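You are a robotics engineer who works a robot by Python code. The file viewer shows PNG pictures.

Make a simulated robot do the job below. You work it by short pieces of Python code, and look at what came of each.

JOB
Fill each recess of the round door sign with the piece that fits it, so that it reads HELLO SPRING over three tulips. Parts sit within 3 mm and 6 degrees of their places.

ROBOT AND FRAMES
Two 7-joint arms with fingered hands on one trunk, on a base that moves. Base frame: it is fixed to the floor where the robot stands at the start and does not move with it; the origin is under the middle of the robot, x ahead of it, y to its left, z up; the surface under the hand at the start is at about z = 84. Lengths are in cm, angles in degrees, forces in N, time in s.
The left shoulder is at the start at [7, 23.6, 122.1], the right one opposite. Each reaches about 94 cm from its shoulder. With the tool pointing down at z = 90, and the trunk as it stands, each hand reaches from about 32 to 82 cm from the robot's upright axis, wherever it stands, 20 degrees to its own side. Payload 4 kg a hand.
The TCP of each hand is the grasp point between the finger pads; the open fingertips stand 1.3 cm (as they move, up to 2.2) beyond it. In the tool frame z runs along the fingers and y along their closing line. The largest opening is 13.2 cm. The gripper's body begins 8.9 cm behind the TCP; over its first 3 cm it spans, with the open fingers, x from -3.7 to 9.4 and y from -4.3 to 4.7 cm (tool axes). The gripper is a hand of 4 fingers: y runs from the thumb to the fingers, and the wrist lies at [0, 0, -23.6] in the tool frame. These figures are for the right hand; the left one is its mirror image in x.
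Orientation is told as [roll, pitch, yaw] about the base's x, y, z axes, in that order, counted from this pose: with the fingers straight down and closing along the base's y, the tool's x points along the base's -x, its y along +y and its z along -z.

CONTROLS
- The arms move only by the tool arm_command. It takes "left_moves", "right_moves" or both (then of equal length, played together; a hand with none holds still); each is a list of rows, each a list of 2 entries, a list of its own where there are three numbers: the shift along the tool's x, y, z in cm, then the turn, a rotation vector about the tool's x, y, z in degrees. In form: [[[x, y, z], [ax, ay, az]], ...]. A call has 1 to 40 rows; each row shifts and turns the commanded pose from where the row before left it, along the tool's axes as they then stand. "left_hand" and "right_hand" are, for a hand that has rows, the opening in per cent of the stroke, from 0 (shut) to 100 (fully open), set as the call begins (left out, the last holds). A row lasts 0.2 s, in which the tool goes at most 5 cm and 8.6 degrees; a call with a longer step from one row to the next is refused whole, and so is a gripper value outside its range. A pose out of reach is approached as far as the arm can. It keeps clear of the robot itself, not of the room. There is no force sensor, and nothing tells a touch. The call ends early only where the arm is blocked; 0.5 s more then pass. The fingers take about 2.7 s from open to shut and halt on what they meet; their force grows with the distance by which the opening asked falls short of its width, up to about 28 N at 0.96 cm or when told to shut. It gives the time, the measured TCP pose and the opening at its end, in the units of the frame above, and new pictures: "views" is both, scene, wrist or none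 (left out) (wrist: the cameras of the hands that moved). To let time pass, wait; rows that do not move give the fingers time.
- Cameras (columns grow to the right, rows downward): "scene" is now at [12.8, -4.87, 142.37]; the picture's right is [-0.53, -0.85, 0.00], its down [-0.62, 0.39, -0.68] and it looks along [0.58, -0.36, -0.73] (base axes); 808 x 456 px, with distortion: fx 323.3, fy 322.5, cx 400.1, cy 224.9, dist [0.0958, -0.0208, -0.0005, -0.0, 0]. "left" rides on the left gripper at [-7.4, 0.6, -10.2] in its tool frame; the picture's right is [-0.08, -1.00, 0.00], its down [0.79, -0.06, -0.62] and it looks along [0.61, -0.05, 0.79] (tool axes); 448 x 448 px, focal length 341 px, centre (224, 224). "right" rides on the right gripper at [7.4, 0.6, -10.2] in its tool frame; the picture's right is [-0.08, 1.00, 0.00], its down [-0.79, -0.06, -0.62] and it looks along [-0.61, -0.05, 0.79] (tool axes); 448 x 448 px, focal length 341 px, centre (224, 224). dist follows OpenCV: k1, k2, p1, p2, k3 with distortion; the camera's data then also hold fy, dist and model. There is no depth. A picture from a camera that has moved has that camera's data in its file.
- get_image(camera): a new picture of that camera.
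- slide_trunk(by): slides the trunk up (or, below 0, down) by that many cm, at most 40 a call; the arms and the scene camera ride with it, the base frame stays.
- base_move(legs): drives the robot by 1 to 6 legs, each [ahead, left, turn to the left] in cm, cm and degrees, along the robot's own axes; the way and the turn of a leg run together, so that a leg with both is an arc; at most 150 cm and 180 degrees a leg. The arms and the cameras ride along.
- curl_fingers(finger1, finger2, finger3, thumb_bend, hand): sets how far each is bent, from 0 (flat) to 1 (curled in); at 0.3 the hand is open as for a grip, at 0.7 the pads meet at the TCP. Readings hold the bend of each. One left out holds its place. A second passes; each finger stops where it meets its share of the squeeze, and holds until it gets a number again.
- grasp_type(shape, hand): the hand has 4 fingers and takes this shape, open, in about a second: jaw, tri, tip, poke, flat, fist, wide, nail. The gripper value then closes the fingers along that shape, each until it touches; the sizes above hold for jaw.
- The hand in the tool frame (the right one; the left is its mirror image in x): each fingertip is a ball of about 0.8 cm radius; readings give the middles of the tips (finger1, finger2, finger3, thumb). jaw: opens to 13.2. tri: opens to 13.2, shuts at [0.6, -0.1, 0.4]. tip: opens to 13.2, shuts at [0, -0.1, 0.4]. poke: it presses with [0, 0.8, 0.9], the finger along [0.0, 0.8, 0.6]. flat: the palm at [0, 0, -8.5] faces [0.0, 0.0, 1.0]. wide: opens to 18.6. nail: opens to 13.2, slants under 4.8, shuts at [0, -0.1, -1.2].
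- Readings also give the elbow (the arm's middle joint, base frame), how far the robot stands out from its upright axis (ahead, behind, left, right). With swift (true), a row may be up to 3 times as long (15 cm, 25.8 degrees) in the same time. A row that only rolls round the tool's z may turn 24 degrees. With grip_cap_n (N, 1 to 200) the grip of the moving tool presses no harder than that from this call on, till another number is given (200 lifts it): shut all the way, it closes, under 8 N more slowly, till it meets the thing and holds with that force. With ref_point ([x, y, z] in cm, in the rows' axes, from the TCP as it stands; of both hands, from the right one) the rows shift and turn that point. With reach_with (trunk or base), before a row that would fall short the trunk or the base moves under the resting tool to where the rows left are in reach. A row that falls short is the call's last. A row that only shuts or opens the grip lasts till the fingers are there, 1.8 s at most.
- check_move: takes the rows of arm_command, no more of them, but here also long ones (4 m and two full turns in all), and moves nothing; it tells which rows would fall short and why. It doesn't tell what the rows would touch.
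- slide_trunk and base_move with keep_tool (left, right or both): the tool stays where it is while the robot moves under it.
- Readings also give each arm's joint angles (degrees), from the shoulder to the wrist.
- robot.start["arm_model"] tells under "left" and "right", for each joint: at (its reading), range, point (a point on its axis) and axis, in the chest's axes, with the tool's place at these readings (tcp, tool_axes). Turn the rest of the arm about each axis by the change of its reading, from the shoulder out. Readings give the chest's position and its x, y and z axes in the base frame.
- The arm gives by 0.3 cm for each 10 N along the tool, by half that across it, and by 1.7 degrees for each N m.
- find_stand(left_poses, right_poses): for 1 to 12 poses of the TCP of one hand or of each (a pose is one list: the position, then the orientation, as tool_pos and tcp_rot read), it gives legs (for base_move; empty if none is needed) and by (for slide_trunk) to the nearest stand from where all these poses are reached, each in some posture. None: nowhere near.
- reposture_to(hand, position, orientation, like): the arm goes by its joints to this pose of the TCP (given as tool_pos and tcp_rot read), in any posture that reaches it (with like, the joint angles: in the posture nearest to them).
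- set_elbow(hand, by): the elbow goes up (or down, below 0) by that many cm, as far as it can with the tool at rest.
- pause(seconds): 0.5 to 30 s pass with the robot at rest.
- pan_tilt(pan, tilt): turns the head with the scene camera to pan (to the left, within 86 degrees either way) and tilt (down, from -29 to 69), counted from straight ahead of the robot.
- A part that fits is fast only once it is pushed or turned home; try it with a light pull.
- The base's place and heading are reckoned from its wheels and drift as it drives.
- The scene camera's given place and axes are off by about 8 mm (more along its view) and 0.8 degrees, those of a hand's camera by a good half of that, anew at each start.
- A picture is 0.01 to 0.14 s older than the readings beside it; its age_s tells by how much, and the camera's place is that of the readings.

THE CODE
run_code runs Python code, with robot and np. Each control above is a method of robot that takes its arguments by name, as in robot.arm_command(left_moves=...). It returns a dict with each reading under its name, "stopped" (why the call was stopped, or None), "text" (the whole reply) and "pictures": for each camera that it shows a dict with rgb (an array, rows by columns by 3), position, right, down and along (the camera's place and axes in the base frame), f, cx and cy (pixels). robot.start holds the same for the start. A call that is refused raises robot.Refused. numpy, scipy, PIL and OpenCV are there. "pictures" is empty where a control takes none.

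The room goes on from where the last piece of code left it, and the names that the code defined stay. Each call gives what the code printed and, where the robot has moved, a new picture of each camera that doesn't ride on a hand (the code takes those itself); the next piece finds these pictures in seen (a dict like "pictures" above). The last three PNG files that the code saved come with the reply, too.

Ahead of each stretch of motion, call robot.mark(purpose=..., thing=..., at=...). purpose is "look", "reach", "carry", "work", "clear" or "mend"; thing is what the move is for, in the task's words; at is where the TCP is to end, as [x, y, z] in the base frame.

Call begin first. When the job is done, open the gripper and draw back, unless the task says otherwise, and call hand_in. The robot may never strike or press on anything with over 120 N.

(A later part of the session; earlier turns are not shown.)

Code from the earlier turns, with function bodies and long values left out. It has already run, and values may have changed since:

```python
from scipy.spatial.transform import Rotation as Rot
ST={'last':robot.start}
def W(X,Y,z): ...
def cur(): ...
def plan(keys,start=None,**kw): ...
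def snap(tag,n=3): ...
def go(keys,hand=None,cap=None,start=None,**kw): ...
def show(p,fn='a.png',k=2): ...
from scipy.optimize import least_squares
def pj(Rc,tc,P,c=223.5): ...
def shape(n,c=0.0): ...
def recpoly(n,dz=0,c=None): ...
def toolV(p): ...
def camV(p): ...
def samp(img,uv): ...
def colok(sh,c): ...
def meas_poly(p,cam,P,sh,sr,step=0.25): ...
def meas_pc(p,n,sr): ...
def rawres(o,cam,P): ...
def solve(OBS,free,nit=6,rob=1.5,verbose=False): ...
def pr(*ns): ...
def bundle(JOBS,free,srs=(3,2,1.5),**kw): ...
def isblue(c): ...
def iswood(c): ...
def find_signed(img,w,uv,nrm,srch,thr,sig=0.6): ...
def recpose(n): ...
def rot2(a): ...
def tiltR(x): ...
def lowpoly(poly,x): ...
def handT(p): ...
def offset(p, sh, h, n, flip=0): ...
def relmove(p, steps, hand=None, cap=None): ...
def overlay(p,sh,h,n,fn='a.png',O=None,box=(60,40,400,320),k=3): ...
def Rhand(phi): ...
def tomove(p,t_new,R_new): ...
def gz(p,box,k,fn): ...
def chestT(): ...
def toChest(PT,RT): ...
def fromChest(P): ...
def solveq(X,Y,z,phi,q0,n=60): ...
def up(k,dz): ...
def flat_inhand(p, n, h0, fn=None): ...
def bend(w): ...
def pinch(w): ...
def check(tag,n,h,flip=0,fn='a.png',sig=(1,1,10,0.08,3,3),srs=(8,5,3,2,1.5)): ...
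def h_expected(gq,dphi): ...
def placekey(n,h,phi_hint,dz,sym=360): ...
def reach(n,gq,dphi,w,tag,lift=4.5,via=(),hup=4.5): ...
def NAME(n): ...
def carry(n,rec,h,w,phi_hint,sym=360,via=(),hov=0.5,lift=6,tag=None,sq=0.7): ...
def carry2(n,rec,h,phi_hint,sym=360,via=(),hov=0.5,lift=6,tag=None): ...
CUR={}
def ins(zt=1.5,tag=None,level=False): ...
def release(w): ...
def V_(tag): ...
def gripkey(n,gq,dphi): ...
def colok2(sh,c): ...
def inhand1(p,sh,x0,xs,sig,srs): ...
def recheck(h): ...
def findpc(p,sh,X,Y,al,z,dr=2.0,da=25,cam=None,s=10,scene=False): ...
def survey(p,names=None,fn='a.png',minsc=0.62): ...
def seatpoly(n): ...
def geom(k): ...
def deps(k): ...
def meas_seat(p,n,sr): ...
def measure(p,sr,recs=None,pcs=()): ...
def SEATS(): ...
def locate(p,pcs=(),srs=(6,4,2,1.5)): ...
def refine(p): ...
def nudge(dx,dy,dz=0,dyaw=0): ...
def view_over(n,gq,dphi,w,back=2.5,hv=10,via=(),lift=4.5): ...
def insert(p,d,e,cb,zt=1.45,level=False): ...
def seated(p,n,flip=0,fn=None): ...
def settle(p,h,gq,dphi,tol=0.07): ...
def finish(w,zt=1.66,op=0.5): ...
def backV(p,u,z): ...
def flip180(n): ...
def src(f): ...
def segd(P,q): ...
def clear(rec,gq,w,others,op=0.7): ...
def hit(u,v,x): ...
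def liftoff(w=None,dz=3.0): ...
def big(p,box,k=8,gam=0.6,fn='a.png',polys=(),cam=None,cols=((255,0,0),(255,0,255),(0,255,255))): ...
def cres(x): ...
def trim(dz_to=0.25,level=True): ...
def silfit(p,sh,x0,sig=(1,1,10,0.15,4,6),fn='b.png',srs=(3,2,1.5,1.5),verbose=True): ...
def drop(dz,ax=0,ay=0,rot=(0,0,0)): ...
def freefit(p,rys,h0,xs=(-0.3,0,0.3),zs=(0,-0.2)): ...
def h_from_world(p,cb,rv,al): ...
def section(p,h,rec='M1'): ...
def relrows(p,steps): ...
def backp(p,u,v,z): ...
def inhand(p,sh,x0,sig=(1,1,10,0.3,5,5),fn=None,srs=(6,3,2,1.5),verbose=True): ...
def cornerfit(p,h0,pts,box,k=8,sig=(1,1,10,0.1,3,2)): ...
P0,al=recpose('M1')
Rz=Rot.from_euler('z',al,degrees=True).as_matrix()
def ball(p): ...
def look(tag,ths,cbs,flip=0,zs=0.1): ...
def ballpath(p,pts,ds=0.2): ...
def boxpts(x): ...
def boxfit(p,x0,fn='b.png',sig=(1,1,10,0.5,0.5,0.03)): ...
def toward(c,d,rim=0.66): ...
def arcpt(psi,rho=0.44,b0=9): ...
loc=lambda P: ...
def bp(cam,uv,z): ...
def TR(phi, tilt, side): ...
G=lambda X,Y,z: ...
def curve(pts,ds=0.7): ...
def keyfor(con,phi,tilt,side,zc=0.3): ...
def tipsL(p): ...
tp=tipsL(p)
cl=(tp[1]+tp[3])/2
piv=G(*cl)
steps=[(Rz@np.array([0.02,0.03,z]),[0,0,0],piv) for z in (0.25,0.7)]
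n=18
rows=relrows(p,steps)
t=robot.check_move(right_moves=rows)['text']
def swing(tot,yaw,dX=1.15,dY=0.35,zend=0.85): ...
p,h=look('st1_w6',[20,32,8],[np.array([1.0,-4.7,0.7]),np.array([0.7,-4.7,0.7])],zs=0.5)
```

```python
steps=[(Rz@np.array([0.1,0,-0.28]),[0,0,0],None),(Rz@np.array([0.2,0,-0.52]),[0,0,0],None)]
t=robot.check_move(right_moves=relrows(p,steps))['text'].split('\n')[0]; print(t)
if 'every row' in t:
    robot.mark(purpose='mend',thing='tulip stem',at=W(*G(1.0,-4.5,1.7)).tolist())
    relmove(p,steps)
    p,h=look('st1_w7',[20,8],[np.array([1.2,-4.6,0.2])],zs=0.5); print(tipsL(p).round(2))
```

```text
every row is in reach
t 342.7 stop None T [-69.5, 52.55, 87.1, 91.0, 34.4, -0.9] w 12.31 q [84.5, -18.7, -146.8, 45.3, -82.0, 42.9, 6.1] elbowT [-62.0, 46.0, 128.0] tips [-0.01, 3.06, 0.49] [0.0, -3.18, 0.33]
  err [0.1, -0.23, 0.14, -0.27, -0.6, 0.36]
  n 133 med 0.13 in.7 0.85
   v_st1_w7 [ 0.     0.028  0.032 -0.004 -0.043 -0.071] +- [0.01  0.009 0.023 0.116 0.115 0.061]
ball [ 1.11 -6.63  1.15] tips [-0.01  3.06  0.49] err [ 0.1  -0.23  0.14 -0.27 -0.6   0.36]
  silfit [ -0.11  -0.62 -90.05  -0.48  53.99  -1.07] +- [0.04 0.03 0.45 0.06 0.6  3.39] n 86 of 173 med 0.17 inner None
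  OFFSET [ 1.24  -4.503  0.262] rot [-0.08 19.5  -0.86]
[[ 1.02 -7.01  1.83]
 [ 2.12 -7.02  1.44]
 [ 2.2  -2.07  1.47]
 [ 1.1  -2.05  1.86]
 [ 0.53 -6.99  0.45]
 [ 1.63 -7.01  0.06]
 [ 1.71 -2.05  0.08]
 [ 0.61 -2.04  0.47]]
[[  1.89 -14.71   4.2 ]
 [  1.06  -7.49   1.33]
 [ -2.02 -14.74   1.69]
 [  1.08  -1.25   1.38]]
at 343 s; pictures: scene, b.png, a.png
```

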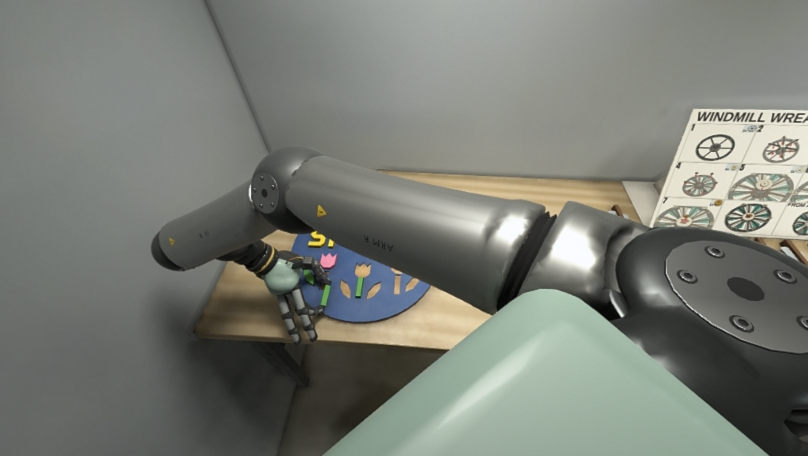

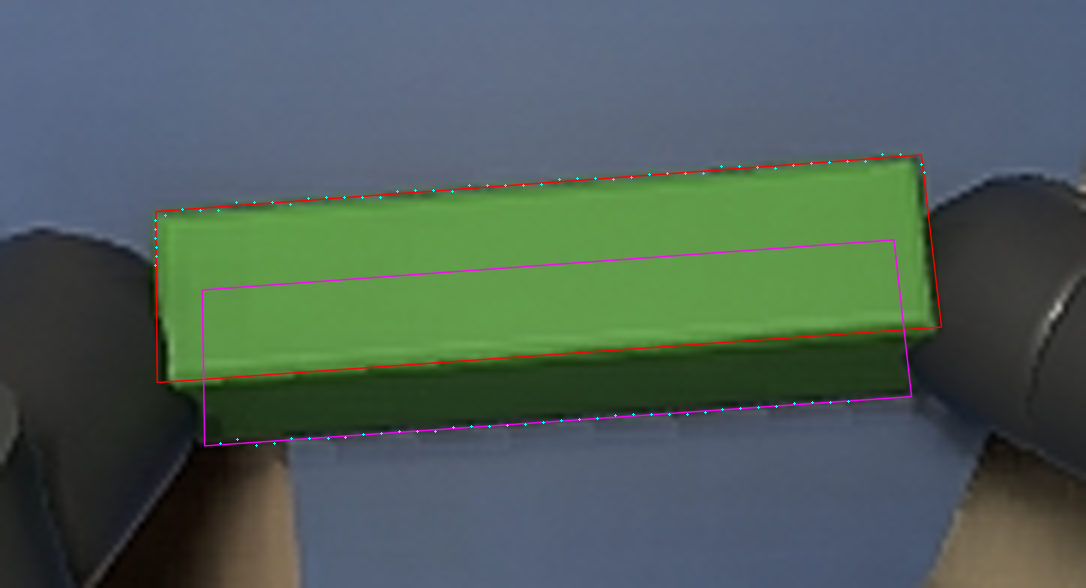

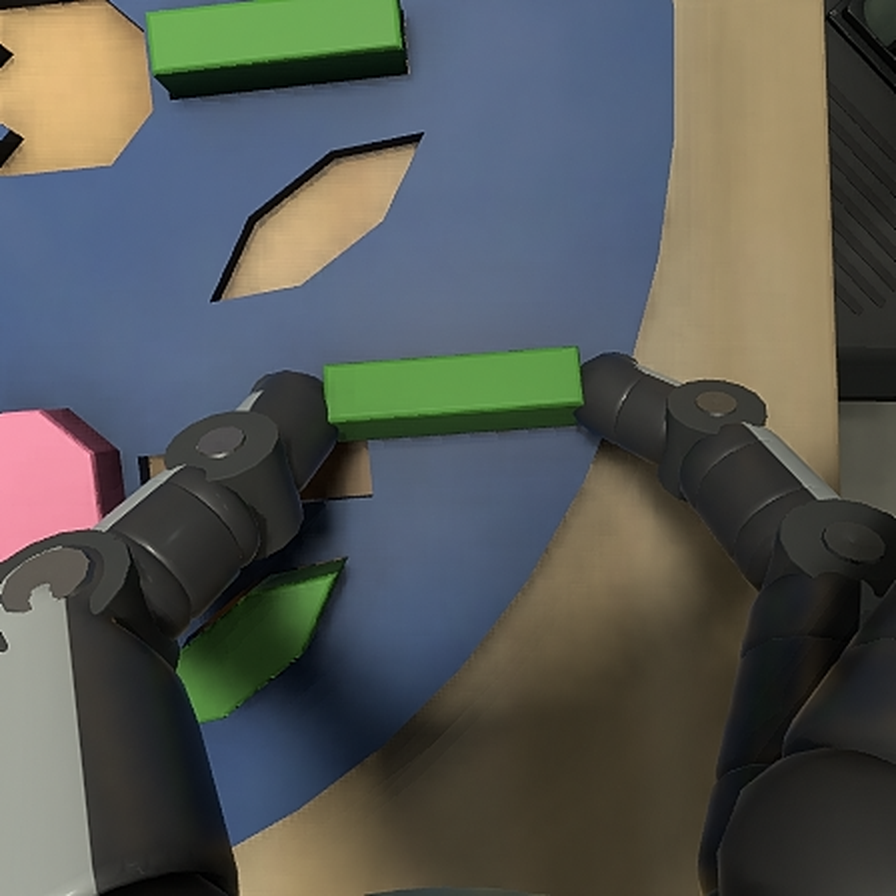

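```python
robot.mark(purpose='mend',thing='tulip stem',at=W(*cur()[:3]).tolist())
pinch(5.9)
p=snap('st1_w8'); O=locate(p); x=boxfit(p,[1.1,-4.55,-0.8,1.17,1.5,5.0],sig=(1,1,10,0.1,0.3,0.03)); show(p); print(tipsL(p).round(2))
```

```text
pinch t 344.1 [0.0, 0.52, 0.0, 0.51] gap 6.13 [-0.04  3.85  0.53] [ 0.02 -4.04  0.3 ]
  n 136 med 0.17 in.7 0.83
   v_st1_w8 [-0.     0.034  0.018 -0.013 -0.042 -0.072] +- [0.009 0.009 0.021 0.115 0.113 0.059]
box [ 1.102 -4.455 -0.901  1.204  1.184  4.991] +- [0.004 0.008 0.145 0.01  0.087 0.029] 151 0.19
[[  1.9  -14.7    4.17]
 [  1.05  -8.27   1.25]
 [ -2.01 -14.73   1.66]
 [  1.11  -0.38   1.37]]
at 344 s; pictures: scene, b.png, a.png
```

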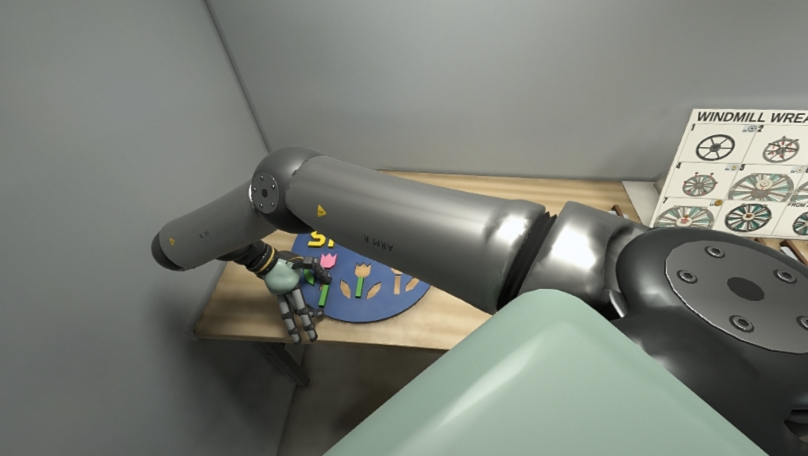

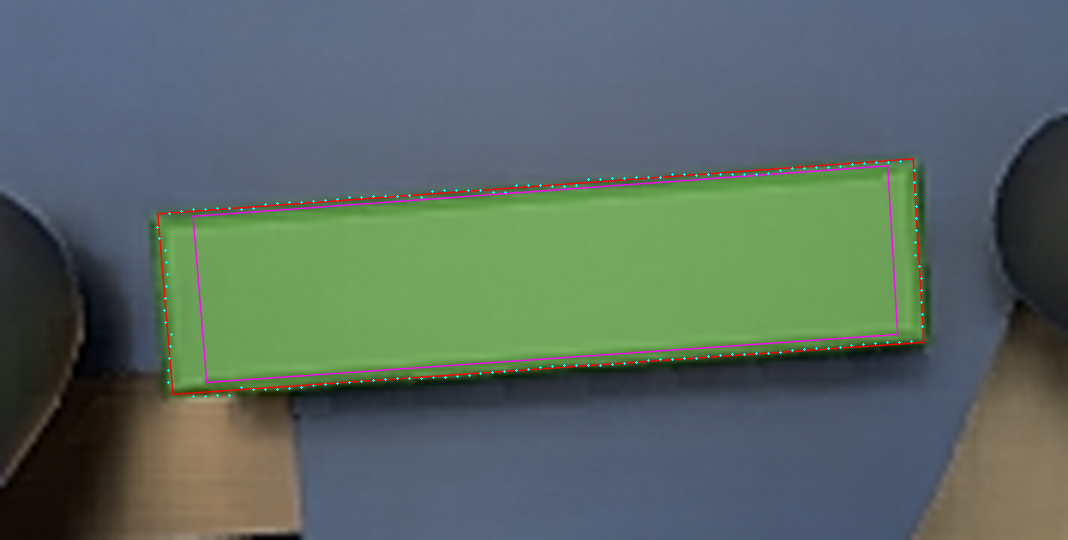

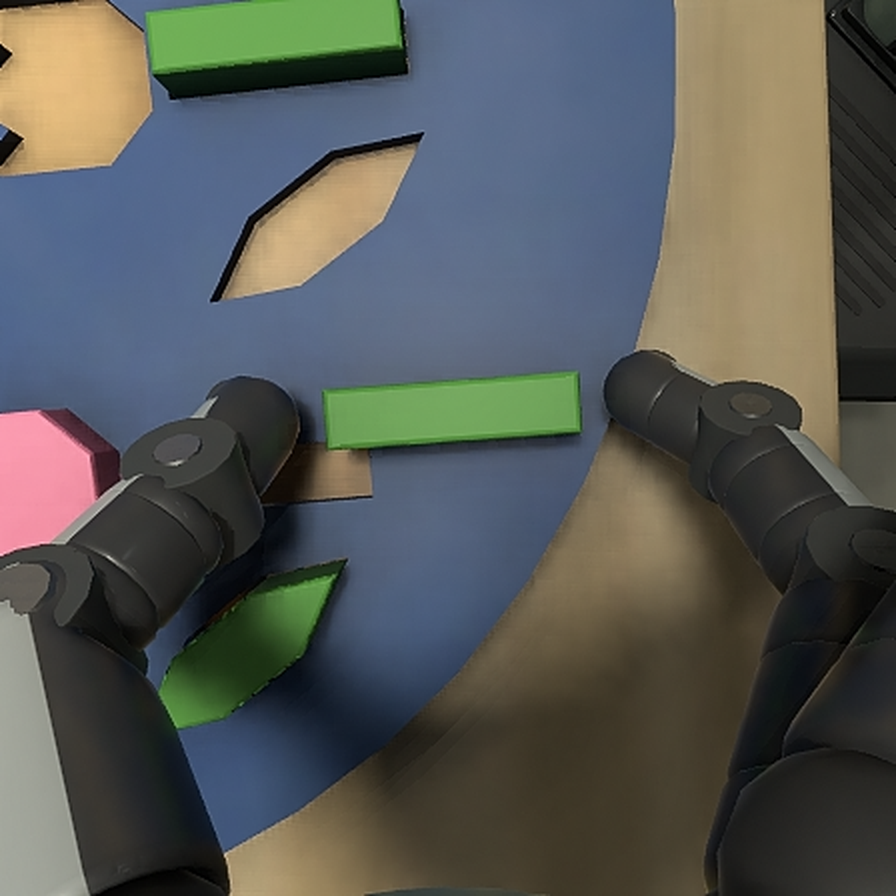

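```python
xb=x.copy(); c=ST['cmd'].copy()
gp=np.array([xb[0],xb[1]])+rot2(xb[2])@np.array([0,1.6]); print(gp)
k=np.r_[G(gp[0],gp[1],1.71),al+xb[2]+180,0,-2.0]
k1=up(c,2.5); k1[4]=30
k2=np.r_[(k1[:2]+k[:2])/2,k1[2]+0.2,118,14,-1.5]
robot.mark(purpose='mend',thing='tulip stem',at=W(*k[:3]).tolist())
rows,A=plan([k1,k2,up(k,2.3),up(k,0.6)],start=c,blend=1.2,amax=1.0)
print(np.round(np.c_[[loc(a[:3]) for a in A],np.array(A)[:,3:]],1)); print(robot.check_move(right_moves=rows)['text'])
```

```text
[ 1.12712269 -2.85505786]
[[  0.8  -4.2   2.2  91.3  33.8  -1.3]
 [  0.8  -4.2   3.6  91.5  30.8  -1.3]
 [  0.8  -4.1   4.1  95.1  27.7  -1.3]
 [  0.9  -3.9   4.2 100.8  24.3  -1.3]
 [  0.9  -3.8   4.2 107.2  20.5  -1.4]
 [  0.9  -3.6   4.3 113.6  16.6  -1.5]
 [  1.   -3.5   4.3 120.3  13.5  -1.5]
 [  1.   -3.4   4.2 127.6  11.9  -1.6]
 [  1.   -3.3   4.2 134.9  10.2  -1.6]
 [  1.   -3.3   4.2 142.2   8.6  -1.7]
 [  1.   -3.2   4.1 149.5   7.   -1.8]
 [  1.1  -3.1   4.1 156.8   5.3  -1.8]
 [  1.1  -3.    4.1 164.    3.7  -1.9]
 [  1.1  -3.    4.1 170.6   2.2  -1.9]
 [  1.1  -2.9   4.  175.7   1.1  -2. ]
 [  1.1  -2.9   3.9 179.5   0.2  -2. ]
 [  1.1  -2.9   2.8 180.5   0.   -2. ]
 [  1.1  -2.9   2.3 180.5   0.   -2. ]]
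every row is in reach
right fingertips at the last pose, as now bent (base frame): [[80.8, -11.1, 89.4], [84.6, -5.4, 87.4], [78.1, -7.4, 89.4], [90.9, -0.8, 87.3]]
at 344 s; pictures: scene
```

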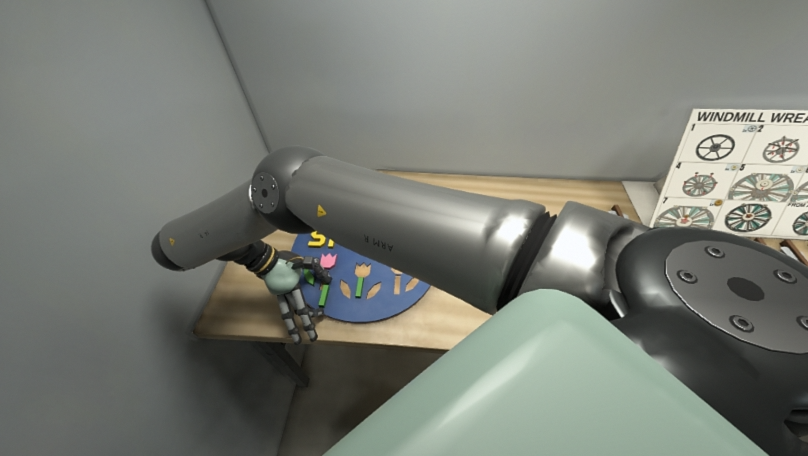

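```python
go([k1],start=c,amax=1.2)
go([k2,up(k,2.3),up(k,0.6)],hand=2.1/13.2*100,start=ST['cmd'],blend=1.2,amax=1.0)
p=snap('st1_w9'); O=locate(p); x=boxfit(p,[1.1,-4.46,-0.9,1.17,1.5,5.0],sig=(1,1,10,0.1,0.3,0.03)); show(p); print(tipsL(p).round(2),loc(handT(p)[1]).round(2))
```

```text
t 345.8 stop None T [-69.46, 52.6, 89.57, 91.2, 30.0, -1.2] w 13.13 q [91.0, -10.1, -135.7, 60.1, -79.9, 33.6, 13.2] elbowT [-60.0, 50.0, 132.0] tips [-0.04, 3.85, 0.53] [0.02, -4.04, 0.3]
  err [0.13, -0.18, 0.11, -0.07, -0.0, 0.06] 3 rows
t 349.5 stop None T [-69.23, 53.97, 87.73, 180.7, 0.5, -2.3] w 1.94 q [96.2, 16.5, -128.4, 95.7, -55.2, 3.0, -61.8] elbowT [-49.0, 61.0, 136.0] tips [0.07, 1.8, 0.46] [-0.02, -2.01, 0.49]
  err [0.08, -0.13, 0.04, 0.19, 0.5, -0.3] 17 rows
  n 164 med 0.17 in.7 0.8
   v_st1_w9 [ 0.043 -0.043 -0.019 -0.044 -0.08   0.037] +- [0.007 0.007 0.012 0.11  0.095 0.052]
box [ 1.097 -4.49  -0.837  1.194  1.483  4.948] +- [0.004 0.018 0.155 0.008 0.027 0.024] 142 0.21
[[11.32 -0.9   3.94]
 [ 2.99 -3.    1.96]
 [11.33 -5.55  4.01]
 [-0.82 -3.04  1.78]] [ 1.17 -3.05  2.35]
at 350 s; pictures: scene, b.png, a.png
```

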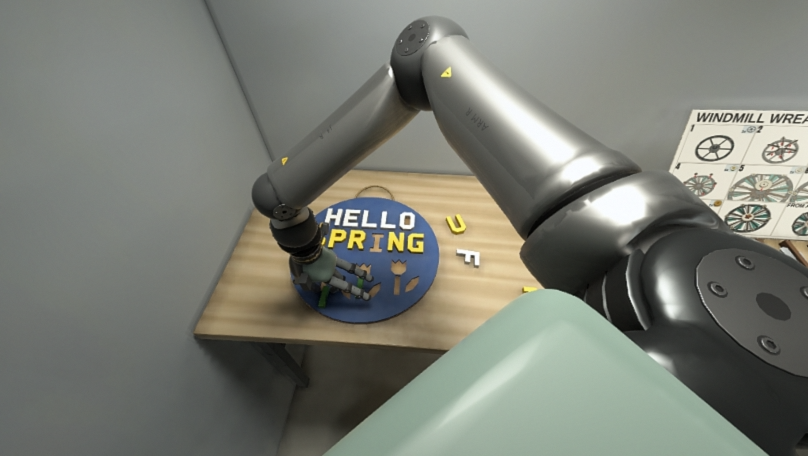

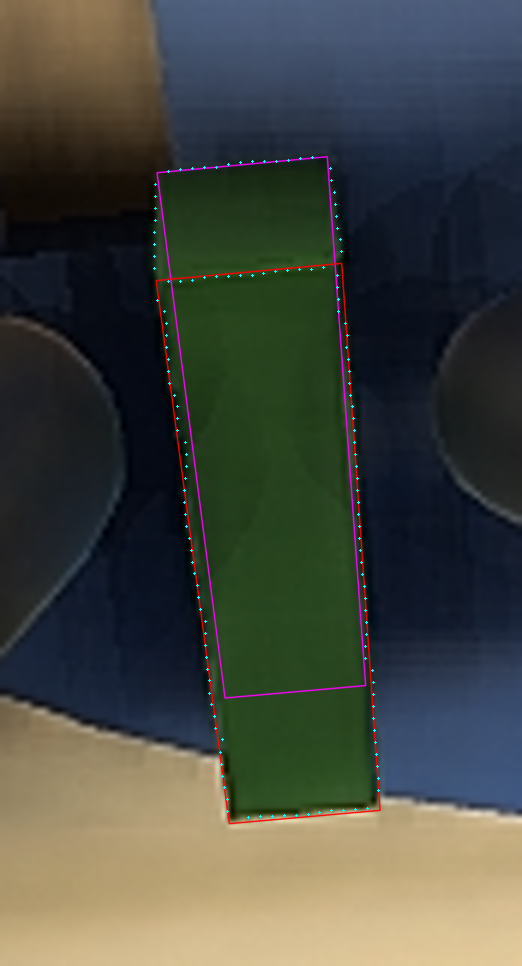

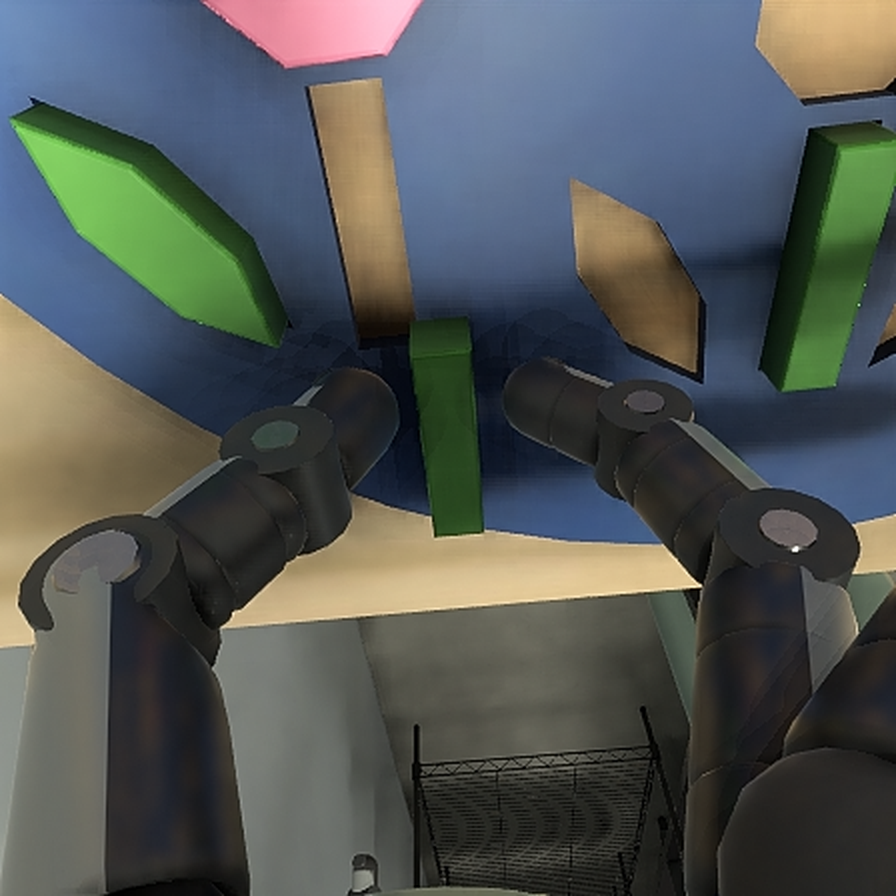

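```python
d=Rz@np.array([-0.14,0.13,-0.65])
robot.mark(purpose='mend',thing='tulip stem',at=W(*(handT(p)[1]+d)).tolist())
relmove(p,[(d*[0.7,0.7,0.5],[0,0,0],None),(d,[0,0,0],None)])
p=snap('st1_v1'); O=locate(p); x=boxfit(p,[1.1,-4.46,-0.9,1.17,1.5,5.0],sig=(1,1,10,0.1,0.3,0.03)); show(p); print(tipsL(p).round(2),loc(handT(p)[1]).round(2))
```

```text
t 351.0 stop None T [-69.39, 54.0, 87.05, 180.7, 0.5, -2.3] w 1.94 q [95.4, 16.1, -128.6, 94.5, -54.8, 2.9, -62.2] elbowT [-49.0, 60.0, 136.0] tips [0.07, 1.8, 0.46] [-0.02, -2.01, 0.49]
  err [0.07, -0.22, 0.02, 0.19, 0.5, -0.3]
  n 150 med 0.18 in.7 0.79
   v_st1_v1 [-0.003 -0.025  0.013 -0.029 -0.06   0.005] +- [0.006 0.007 0.012 0.109 0.095 0.056]
box [ 1.097 -4.505 -0.757  1.201  1.441  4.971] +- [0.004 0.018 0.146 0.008 0.027 0.024] 145 0.21
[[11.13 -0.79  3.3 ]
 [ 2.8  -2.88  1.33]
 [11.14 -5.44  3.37]
 [-1.01 -2.92  1.14]] [ 0.98 -2.93  1.71]
at 351 s; pictures: scene, b.png, a.png
```

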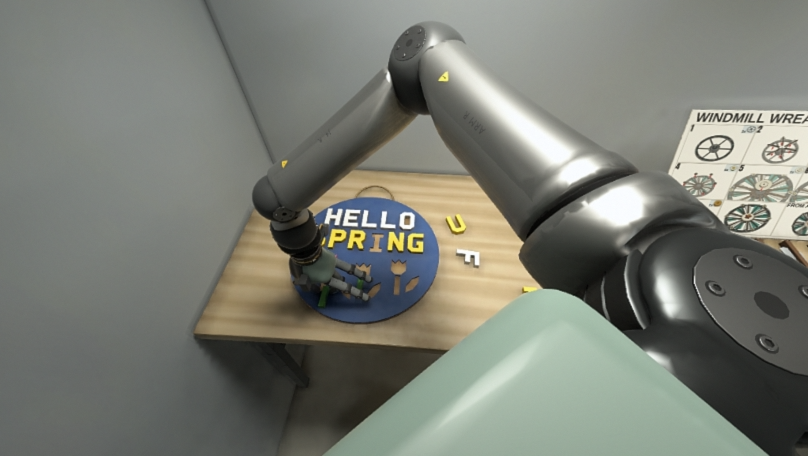

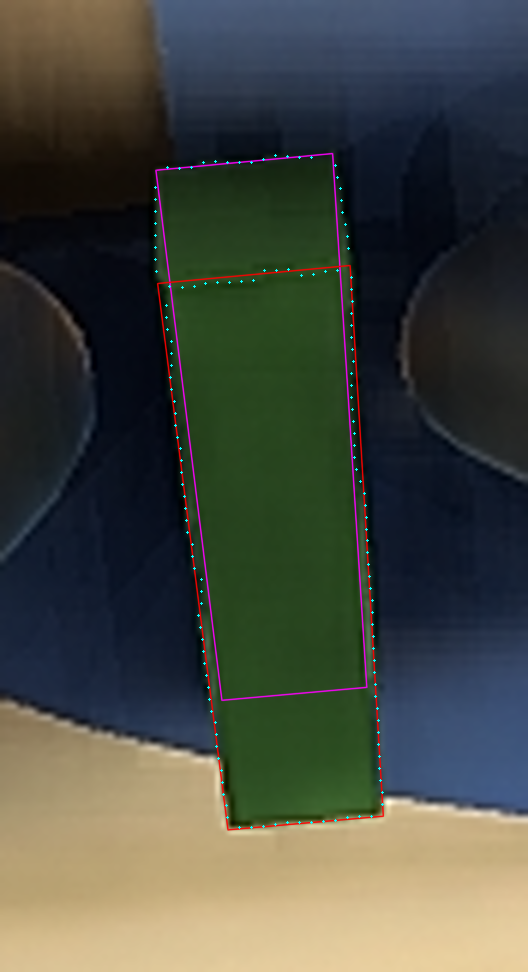

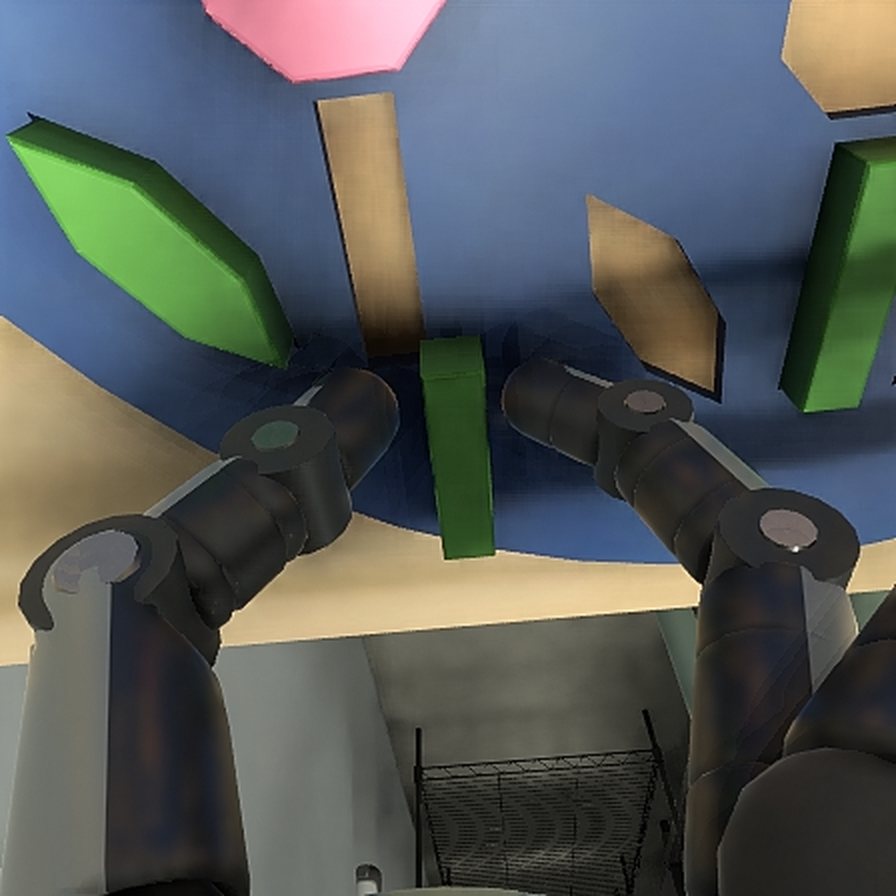

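```python
pinch(0.55)
p,h=look('st1_v2',[0,8,-8],[Rz@np.array([1.1,-4.48,0.0])],flip=180); print(tipsL(p).round(2),loc(handT(p)[1]).round(2),h.round(2))
```

```text
pinch t 352.3 [0.01, 0.67, 0.01, 0.68] gap 0.78 [0.   1.19 0.61] [ 0.03 -1.35  0.35]
  n 144 med 0.17 in.7 0.82
   v_st1_v2 [-0.008 -0.022  0.017 -0.027 -0.068  0.015] +- [0.006 0.007 0.012 0.111 0.096 0.055]
ball [ 3.21 -2.96  1.13] tips [0.   1.19 0.61] err [ 0.08 -0.23  0.02  0.19  0.5  -0.3 ]
  silfit [-0.16  1.54  0.34 -0.18 -0.12 -7.71] +- [0.01 0.04 0.21 0.07 0.85 0.58] n 90 of 138 med 0.15 inner None
  OFFSET [ 1.108 -4.431  0.062] rot [ 0.52  5.39 -0.36]
[[ 1.74 -2.01  1.5 ]
 [ 0.58 -2.    1.61]
 [ 0.55 -6.96  1.55]
 [ 1.71 -6.96  1.44]
 [ 1.6  -1.99  0.03]
 [ 0.44 -1.98  0.14]
 [ 0.41 -6.94  0.09]
 [ 1.57 -6.95 -0.02]]
[[11.23 -0.76  3.33]
 [ 2.2  -2.95  1.15]
 [11.2  -5.43  3.47]
 [-0.35 -2.89  1.31]] [ 0.99 -2.94  1.71] [-0.16  1.54  0.34 -0.18 -0.12 -7.71]
at 352 s; pictures: scene, b.png, a.png
```

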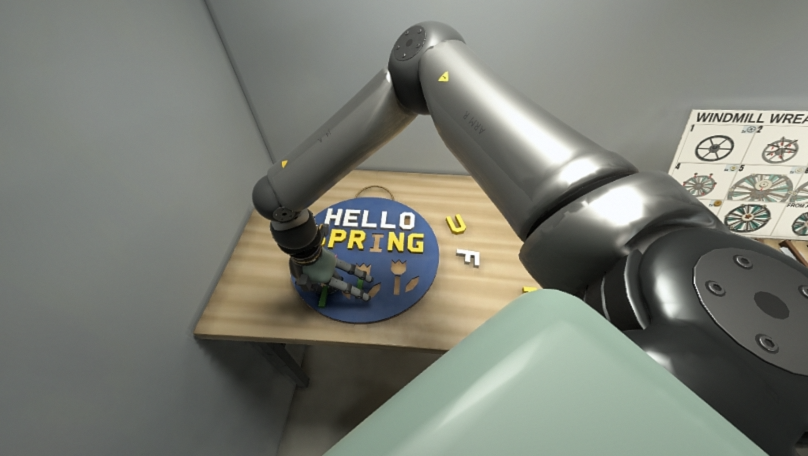

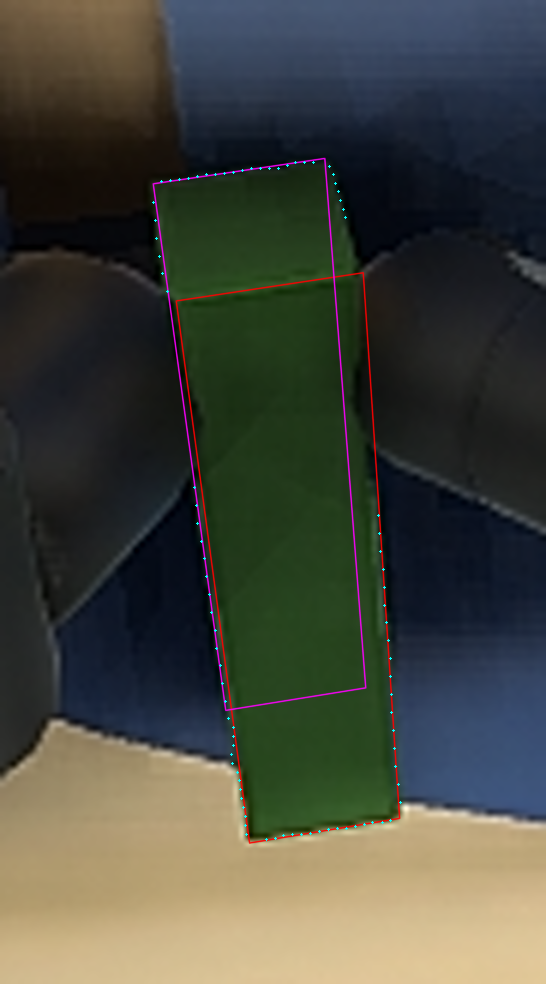

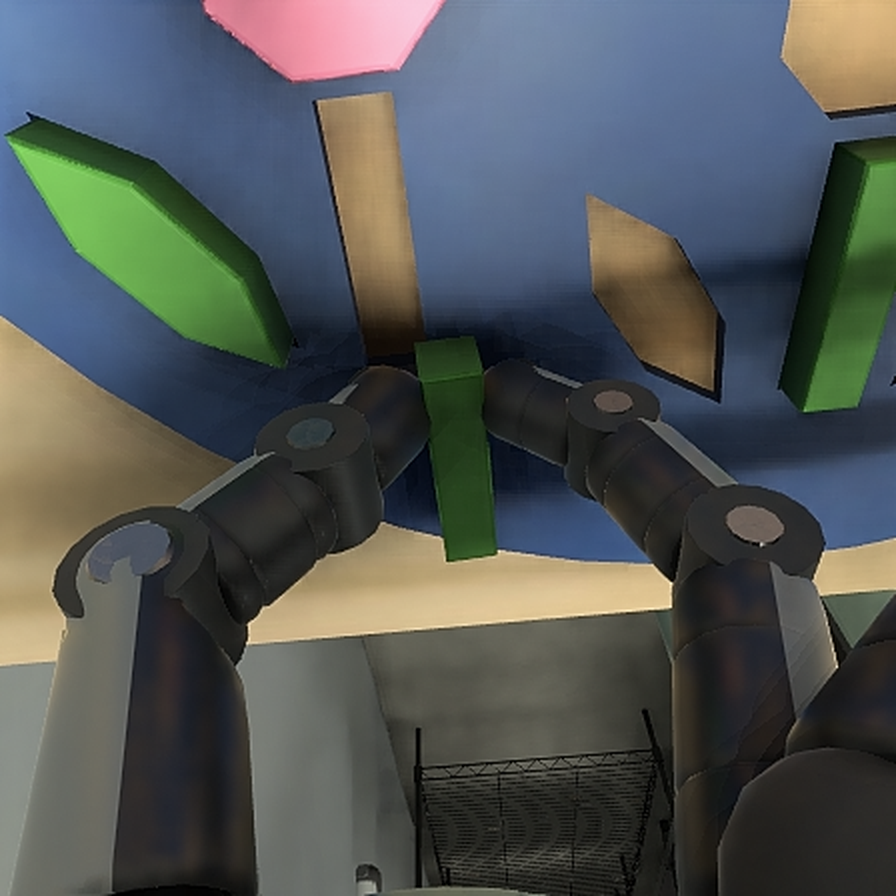

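```python
C=CUR; d,e,cb=C['d'],C['e'],C['cb']
tot=np.array([-d[0],-d[1]-0.03,0.42-d[2]]); rot=np.array([2.5-e[0],-e[1],-e[2]])
pts=curve([(0,0.1,0.45),(-0.1,1.2,1.0),(-0.45,3.2,1.1),(tot[0]*0.9,tot[1]-0.15,0.9),tot],0.9)
n=len(pts); steps=[(q,rot*min(1,max(0,(i-1)/(n-4))),cb) for i,q in enumerate(pts)]
robot.mark(purpose='carry',thing='tulip stem',at=W(*(handT(p)[1]+tot)).tolist())
relmove(p,steps)
def look2(tag,sig=(1,0.1,10,0.08,3,10)):
    p=snap(tag); O=locate(p); h=silfit(p,'stem',CUR['h'],sig=sig,srs=(8,5,3,2,1.5)); print('  in-hand change',(h-CUR['h']).round(2)); CUR['p']=p; recheck(h); section(p,h); print(tipsL(p)[[1,3]].round(2)); show(p); return p,h
p,h=look2('st1_v3')
```

```text
t 354.4 stop None T [-70.55, 58.39, 87.45, 181.2, 2.1, -7.4] w 10.43 q [93.6, 12.2, -127.4, 81.7, -61.7, 9.0, -70.3] elbowT [-51.0, 60.0, 135.0] tips [0.0, 1.19, 0.51] [0.03, -1.35, 0.35]
  err [0.16, -0.18, 0.05, 0.21, 0.2, 0.02]
  n 136 med 0.37 in.7 0.81
   v_st1_v3 [-0.091 -0.037  0.109  0.109 -0.046  0.216] +- [0.009 0.013 0.021 0.096 0.098 0.067]
  silfit [-0.16  1.53  0.28 -0.15 -0.08 -7.9 ] +- [0.01 0.04 0.2  0.07 0.88 0.63] n 89 of 138 med 0.19 inner None
  in-hand change [ 0.01 -0.   -0.06  0.03  0.04 -0.2 ]
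  OFFSET [-0.03   0.003  0.553] rot [2.35 0.48 0.31]
[[ 0.56  2.41  2.12]
 [-0.61  2.41  2.13]
 [-0.58 -2.54  1.92]
 [ 0.59 -2.54  1.91]
 [ 0.55  2.47  0.65]
 [-0.62  2.47  0.66]
 [-0.59 -2.48  0.45]
 [ 0.57 -2.48  0.45]]
[[ 1.05  1.48  1.86]
 [-1.49  1.52  1.69]]
at 354 s; pictures: scene, b.png, a.png
```

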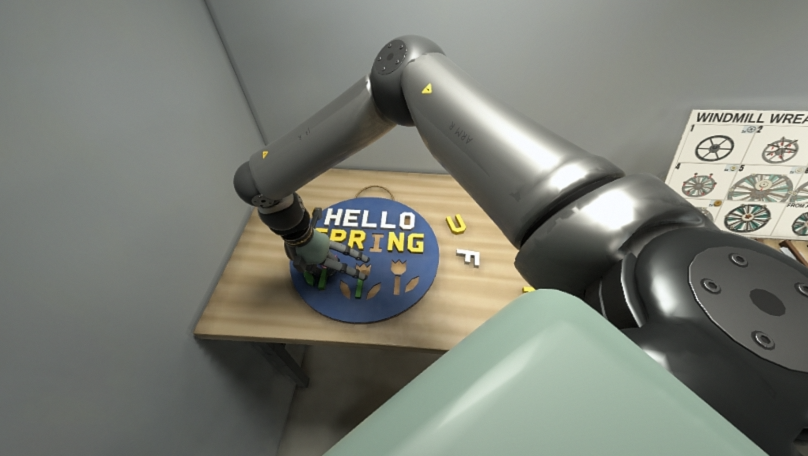

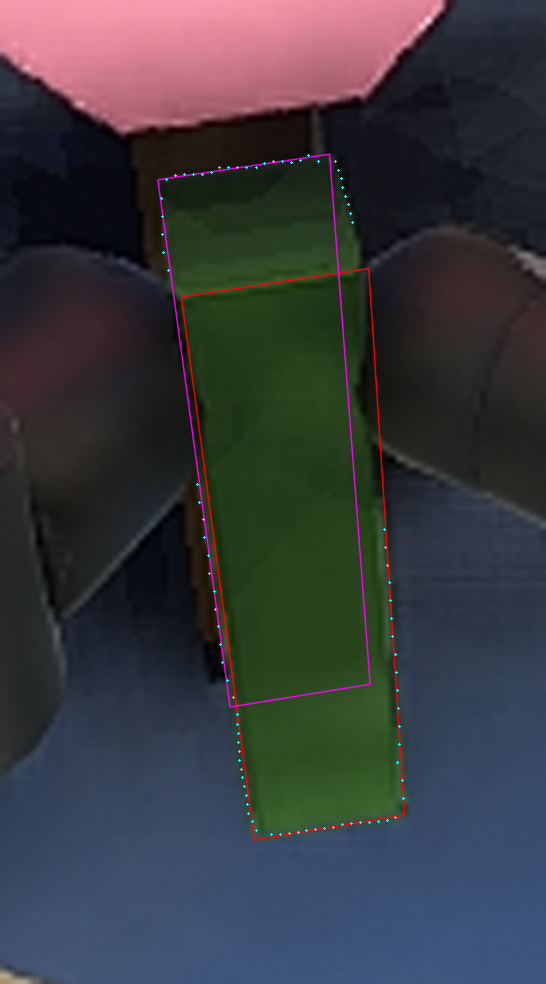

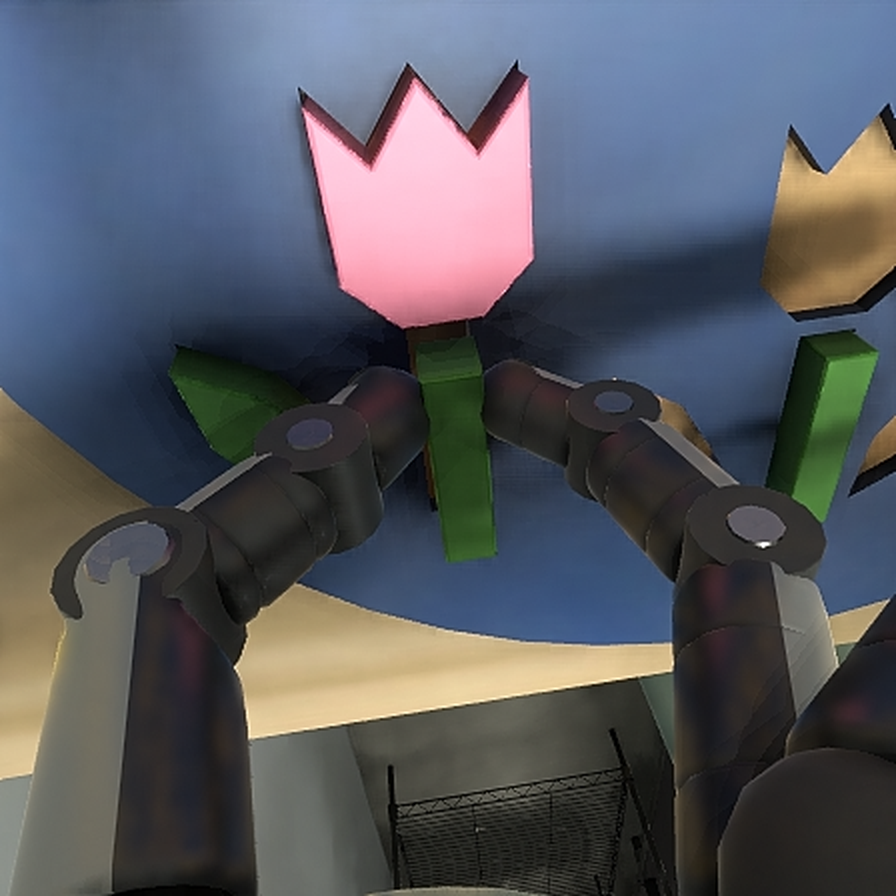

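```python
R,t=handT(p); cam=camV(p); Rt,tt=toolV(p)
def bp_tool(uv,xt):
    f=lambda v:(pj(*cam,(Rt@np.array([xt,v[0],v[1]])+tt)[None])[0]-uv)
    return least_squares(f,[0,0]).x
for uv,xt in [((154.5,217),1.1),((306.5,201),0.9)]:
    v=bp_tool(np.array(uv),xt); print(v.round(2),loc(Rt@np.array([0,v[0],v[1]])+tt).round(2))
pl=np.r_[lowpoly(shape('stem'),h)]@R.T+t
big(p,(180,140,280,290),k=7,gam=0.5,fn='a.png',polys=[recpoly('M1'),pl],cam=cam)
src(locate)
```

```text
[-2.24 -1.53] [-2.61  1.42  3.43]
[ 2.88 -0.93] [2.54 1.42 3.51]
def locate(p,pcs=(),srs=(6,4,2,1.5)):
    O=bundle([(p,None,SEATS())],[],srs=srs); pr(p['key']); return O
at 354 s; pictures: a.png
```

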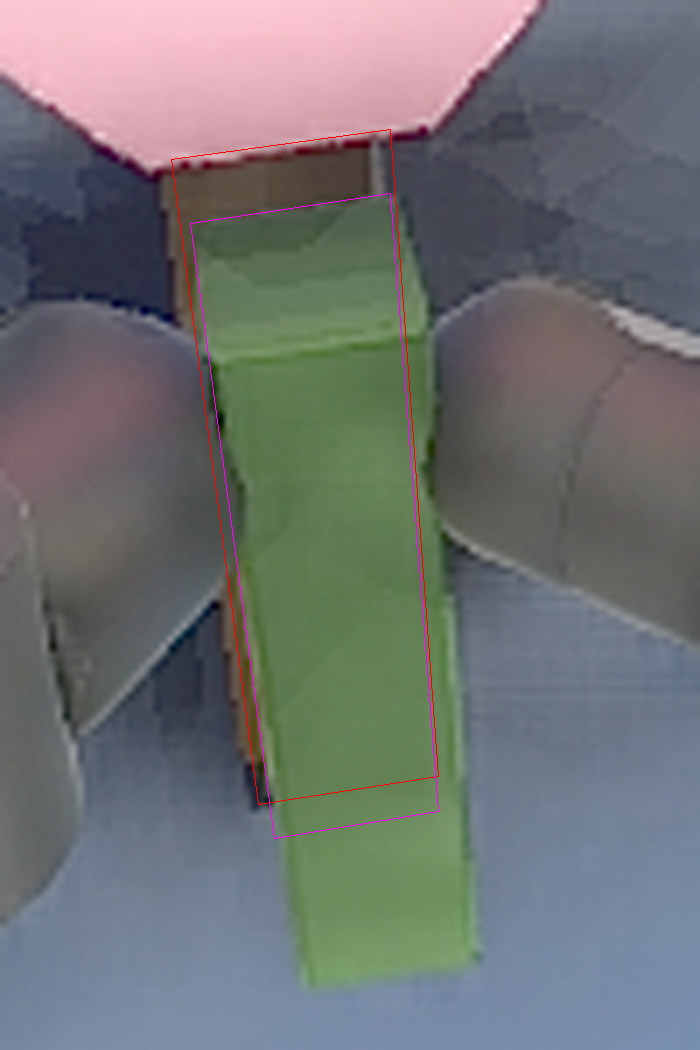

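```python
def rimprof(p,Ys,Xs,rec='M1',z=0):
    P,a=recpose(rec); Q=Rot.from_euler('z',a,degrees=True).as_matrix(); cam=camV(p)
    out=np.zeros((len(Xs),3))
    for Y in Ys: out+=samp(p['f32'],pj(*cam,P+np.c_[Xs,np.full(len(Xs),Y),np.full(len(Xs),z)]@Q.T))
    return out/len(Ys)
Xs=np.arange(-0.95,-0.5,0.03)
for Ys in (np.arange(1.6,2.35,0.1),np.arange(-2.0,-0.8,0.1)):
    o=rimprof(p,Ys,Xs); print(np.c_[Xs,o,o[:,0]-o[:,2]].round(2))
Xs=np.arange(0.4,0.85,0.03); o=rimprof(p,np.arange(2.25,2.45,0.05),Xs); print(np.c_[Xs,o,o[:,0]-o[:,2]].round(2))
print(seated(p,'T1'))
```

```text
[[ -0.95   7.34   8.11  17.77 -10.43]
 [ -0.92   7.38   8.51  17.97 -10.59]
 [ -0.89   7.34   8.66  18.04 -10.7 ]
 [ -0.86   7.45   8.86  18.21 -10.75]
 [ -0.83   7.74   8.81  17.68  -9.94]
 [ -0.8    8.14   7.71  14.73  -6.59]
 [ -0.77  12.15   9.12  12.77  -0.62]
 [ -0.74  26.36  20.09  19.16   7.19]
 [ -0.71  32.65  24.22  19.19  13.46]
 [ -0.68  31.62  22.9   14.76  16.86]
 [ -0.65  29.19  22.96  12.52  16.67]
 [ -0.62  30.55  28.91  16.36  14.18]
 [ -0.59  33.13  36.17  21.72  11.41]
 [ -0.56  31.1   37.34  21.66   9.44]
 [ -0.53  31.02  38.83  23.01   8.01]]
[[ -0.95  11.36  14.29  21.71 -10.35]
 [ -0.92  13.59  16.45  24.   -10.41]
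 [ -0.89  13.48  16.47  24.03 -10.54]
 [ -0.86  12.79  15.74  23.09 -10.3 ]
 [ -0.83  12.92  15.17  21.99  -9.08]
 [ -0.8   13.48  13.86  19.01  -5.52]
 [ -0.77  15.71  13.08  15.08   0.64]
 [ -0.74  25.84  19.42  17.04   8.8 ]
 [ -0.71  35.91  26.15  19.03  16.88]
 [ -0.68  37.22  25.7   14.45  22.77]
 [ -0.65  34.71  24.17   9.29  25.41]
 [ -0.62  33.78  27.49   8.55  25.23]
 [ -0.59  43.95  44.91  21.03  22.92]
 [ -0.56  48.96  57.85  29.24  19.72]
 [ -0.53  38.87  54.68  22.47  16.4 ]]
[[ 0.4  23.44 15.07 12.45 10.98]
 [ 0.43 23.22 15.15 12.55 10.67]
 [ 0.46 21.82 14.35 11.88  9.94]
 [ 0.49 18.67 11.92 10.42  8.25]
 [ 0.52 33.96 28.25 28.18  5.78]
 [ 0.55 43.47 38.97 40.57  2.9 ]
 [ 0.58 32.28 28.97 31.96  0.33]
 [ 0.61 20.34 17.79 22.19 -1.85]
 [ 0.64 17.57 15.4  20.82 -3.24]
 [ 0.67 18.92 17.08 23.24 -4.32]
 [ 0.7  19.2  17.75 24.24 -5.05]
 [ 0.73 19.37 18.14 24.94 -5.57]
 [ 0.76 19.24 18.3  25.38 -6.14]
 [ 0.79 19.34 18.72 26.2  -6.86]
 [ 0.82 18.49 18.19 25.97 -7.48]]
  seated T1 dX,dY,dal,dz,rx,ry [-0.04  0.03  0.7   0.11 -0.09  0.68] +- [0.01 0.01 0.26 0.03 0.71 1.12] n 91 of 91 med 0.16
[-0.04450898  0.02968473  0.6996955   0.1113094  -0.08533036  0.68275171]
at 354 s; pictures: none, as the robot has not moved
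```

```python
tp=tipsL(p); piv=G(*((tp[1]+tp[3])/2))
robot.mark(purpose='carry',thing='tulip stem',at=W(*(handT(p)[1]+[0,0,-0.42])).tolist())
relmove(p,[(Rz@np.array([-0.04,0,-0.08]),[1.0,-0.2,0],piv),(Rz@np.array([-0.07,0,-0.16]),[1.9,-0.4,-0.2],piv)])
p,h=look2('st1_v4')
def rims(p,rec='M1',Yl=(np.arange(1.8,2.35,0.1),np.arange(-2.0,-0.8,0.1))):
    Xs=np.arange(-0.95,-0.55,0.01); out=[]
    for Ys in Yl:
        o=rimprof(p,Ys,Xs,rec); g=np.gradient(o[:,0]); out.append(Xs[np.argmax(g[:-5])])
    return np.round(out,3)
print('left rim',rims(p))
R,t=handT(p); big(p,(180,140,280,290),k=7,gam=0.5,fn='a.png',polys=[recpoly('M1'),lowpoly(shape('stem'),h)@R.T+t],cam=camV(p))
```

```text
t 355.3 stop None T [-70.67, 58.32, 87.4, 180.7, 4.1, -7.8] w 10.43 q [93.5, 11.0, -127.7, 81.8, -62.4, 7.3, -68.4] elbowT [-51.0, 59.0, 134.0] tips [0.0, 1.19, 0.51] [0.03, -1.35, 0.35]
  err [0.12, -0.24, 0.16, -0.11, 0.31, 0.06]
  n 128 med 0.37 in.7 0.76
   v_st1_v4 [-0.059  0.005  0.041  0.142 -0.022  0.261] +- [0.009 0.013 0.022 0.1   0.103 0.066]
  silfit [-0.15  1.52  0.32 -0.13 -0.32 -7.97] +- [0.01 0.04 0.21 0.07 0.87 0.64] n 90 of 139 med 0.22 inner None
  in-hand change [ 0.   -0.01  0.04  0.02 -0.24 -0.06]
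  OFFSET [-0.122  0.046  0.33 ] rot [ 4.61  0.21 -0.06]
[[ 0.48  2.39  1.99]
 [-0.69  2.39  2.  ]
 [-0.7  -2.55  1.6 ]
 [ 0.47 -2.55  1.59]
 [ 0.47  2.51  0.53]
 [-0.69  2.51  0.53]
 [-0.7  -2.43  0.13]
 [ 0.47 -2.43  0.13]]
[[ 0.97  1.46  1.67]
 [-1.57  1.52  1.49]]
left rim [-0.75 -0.69]
at 355 s; pictures: scene, b.png, a.png
```

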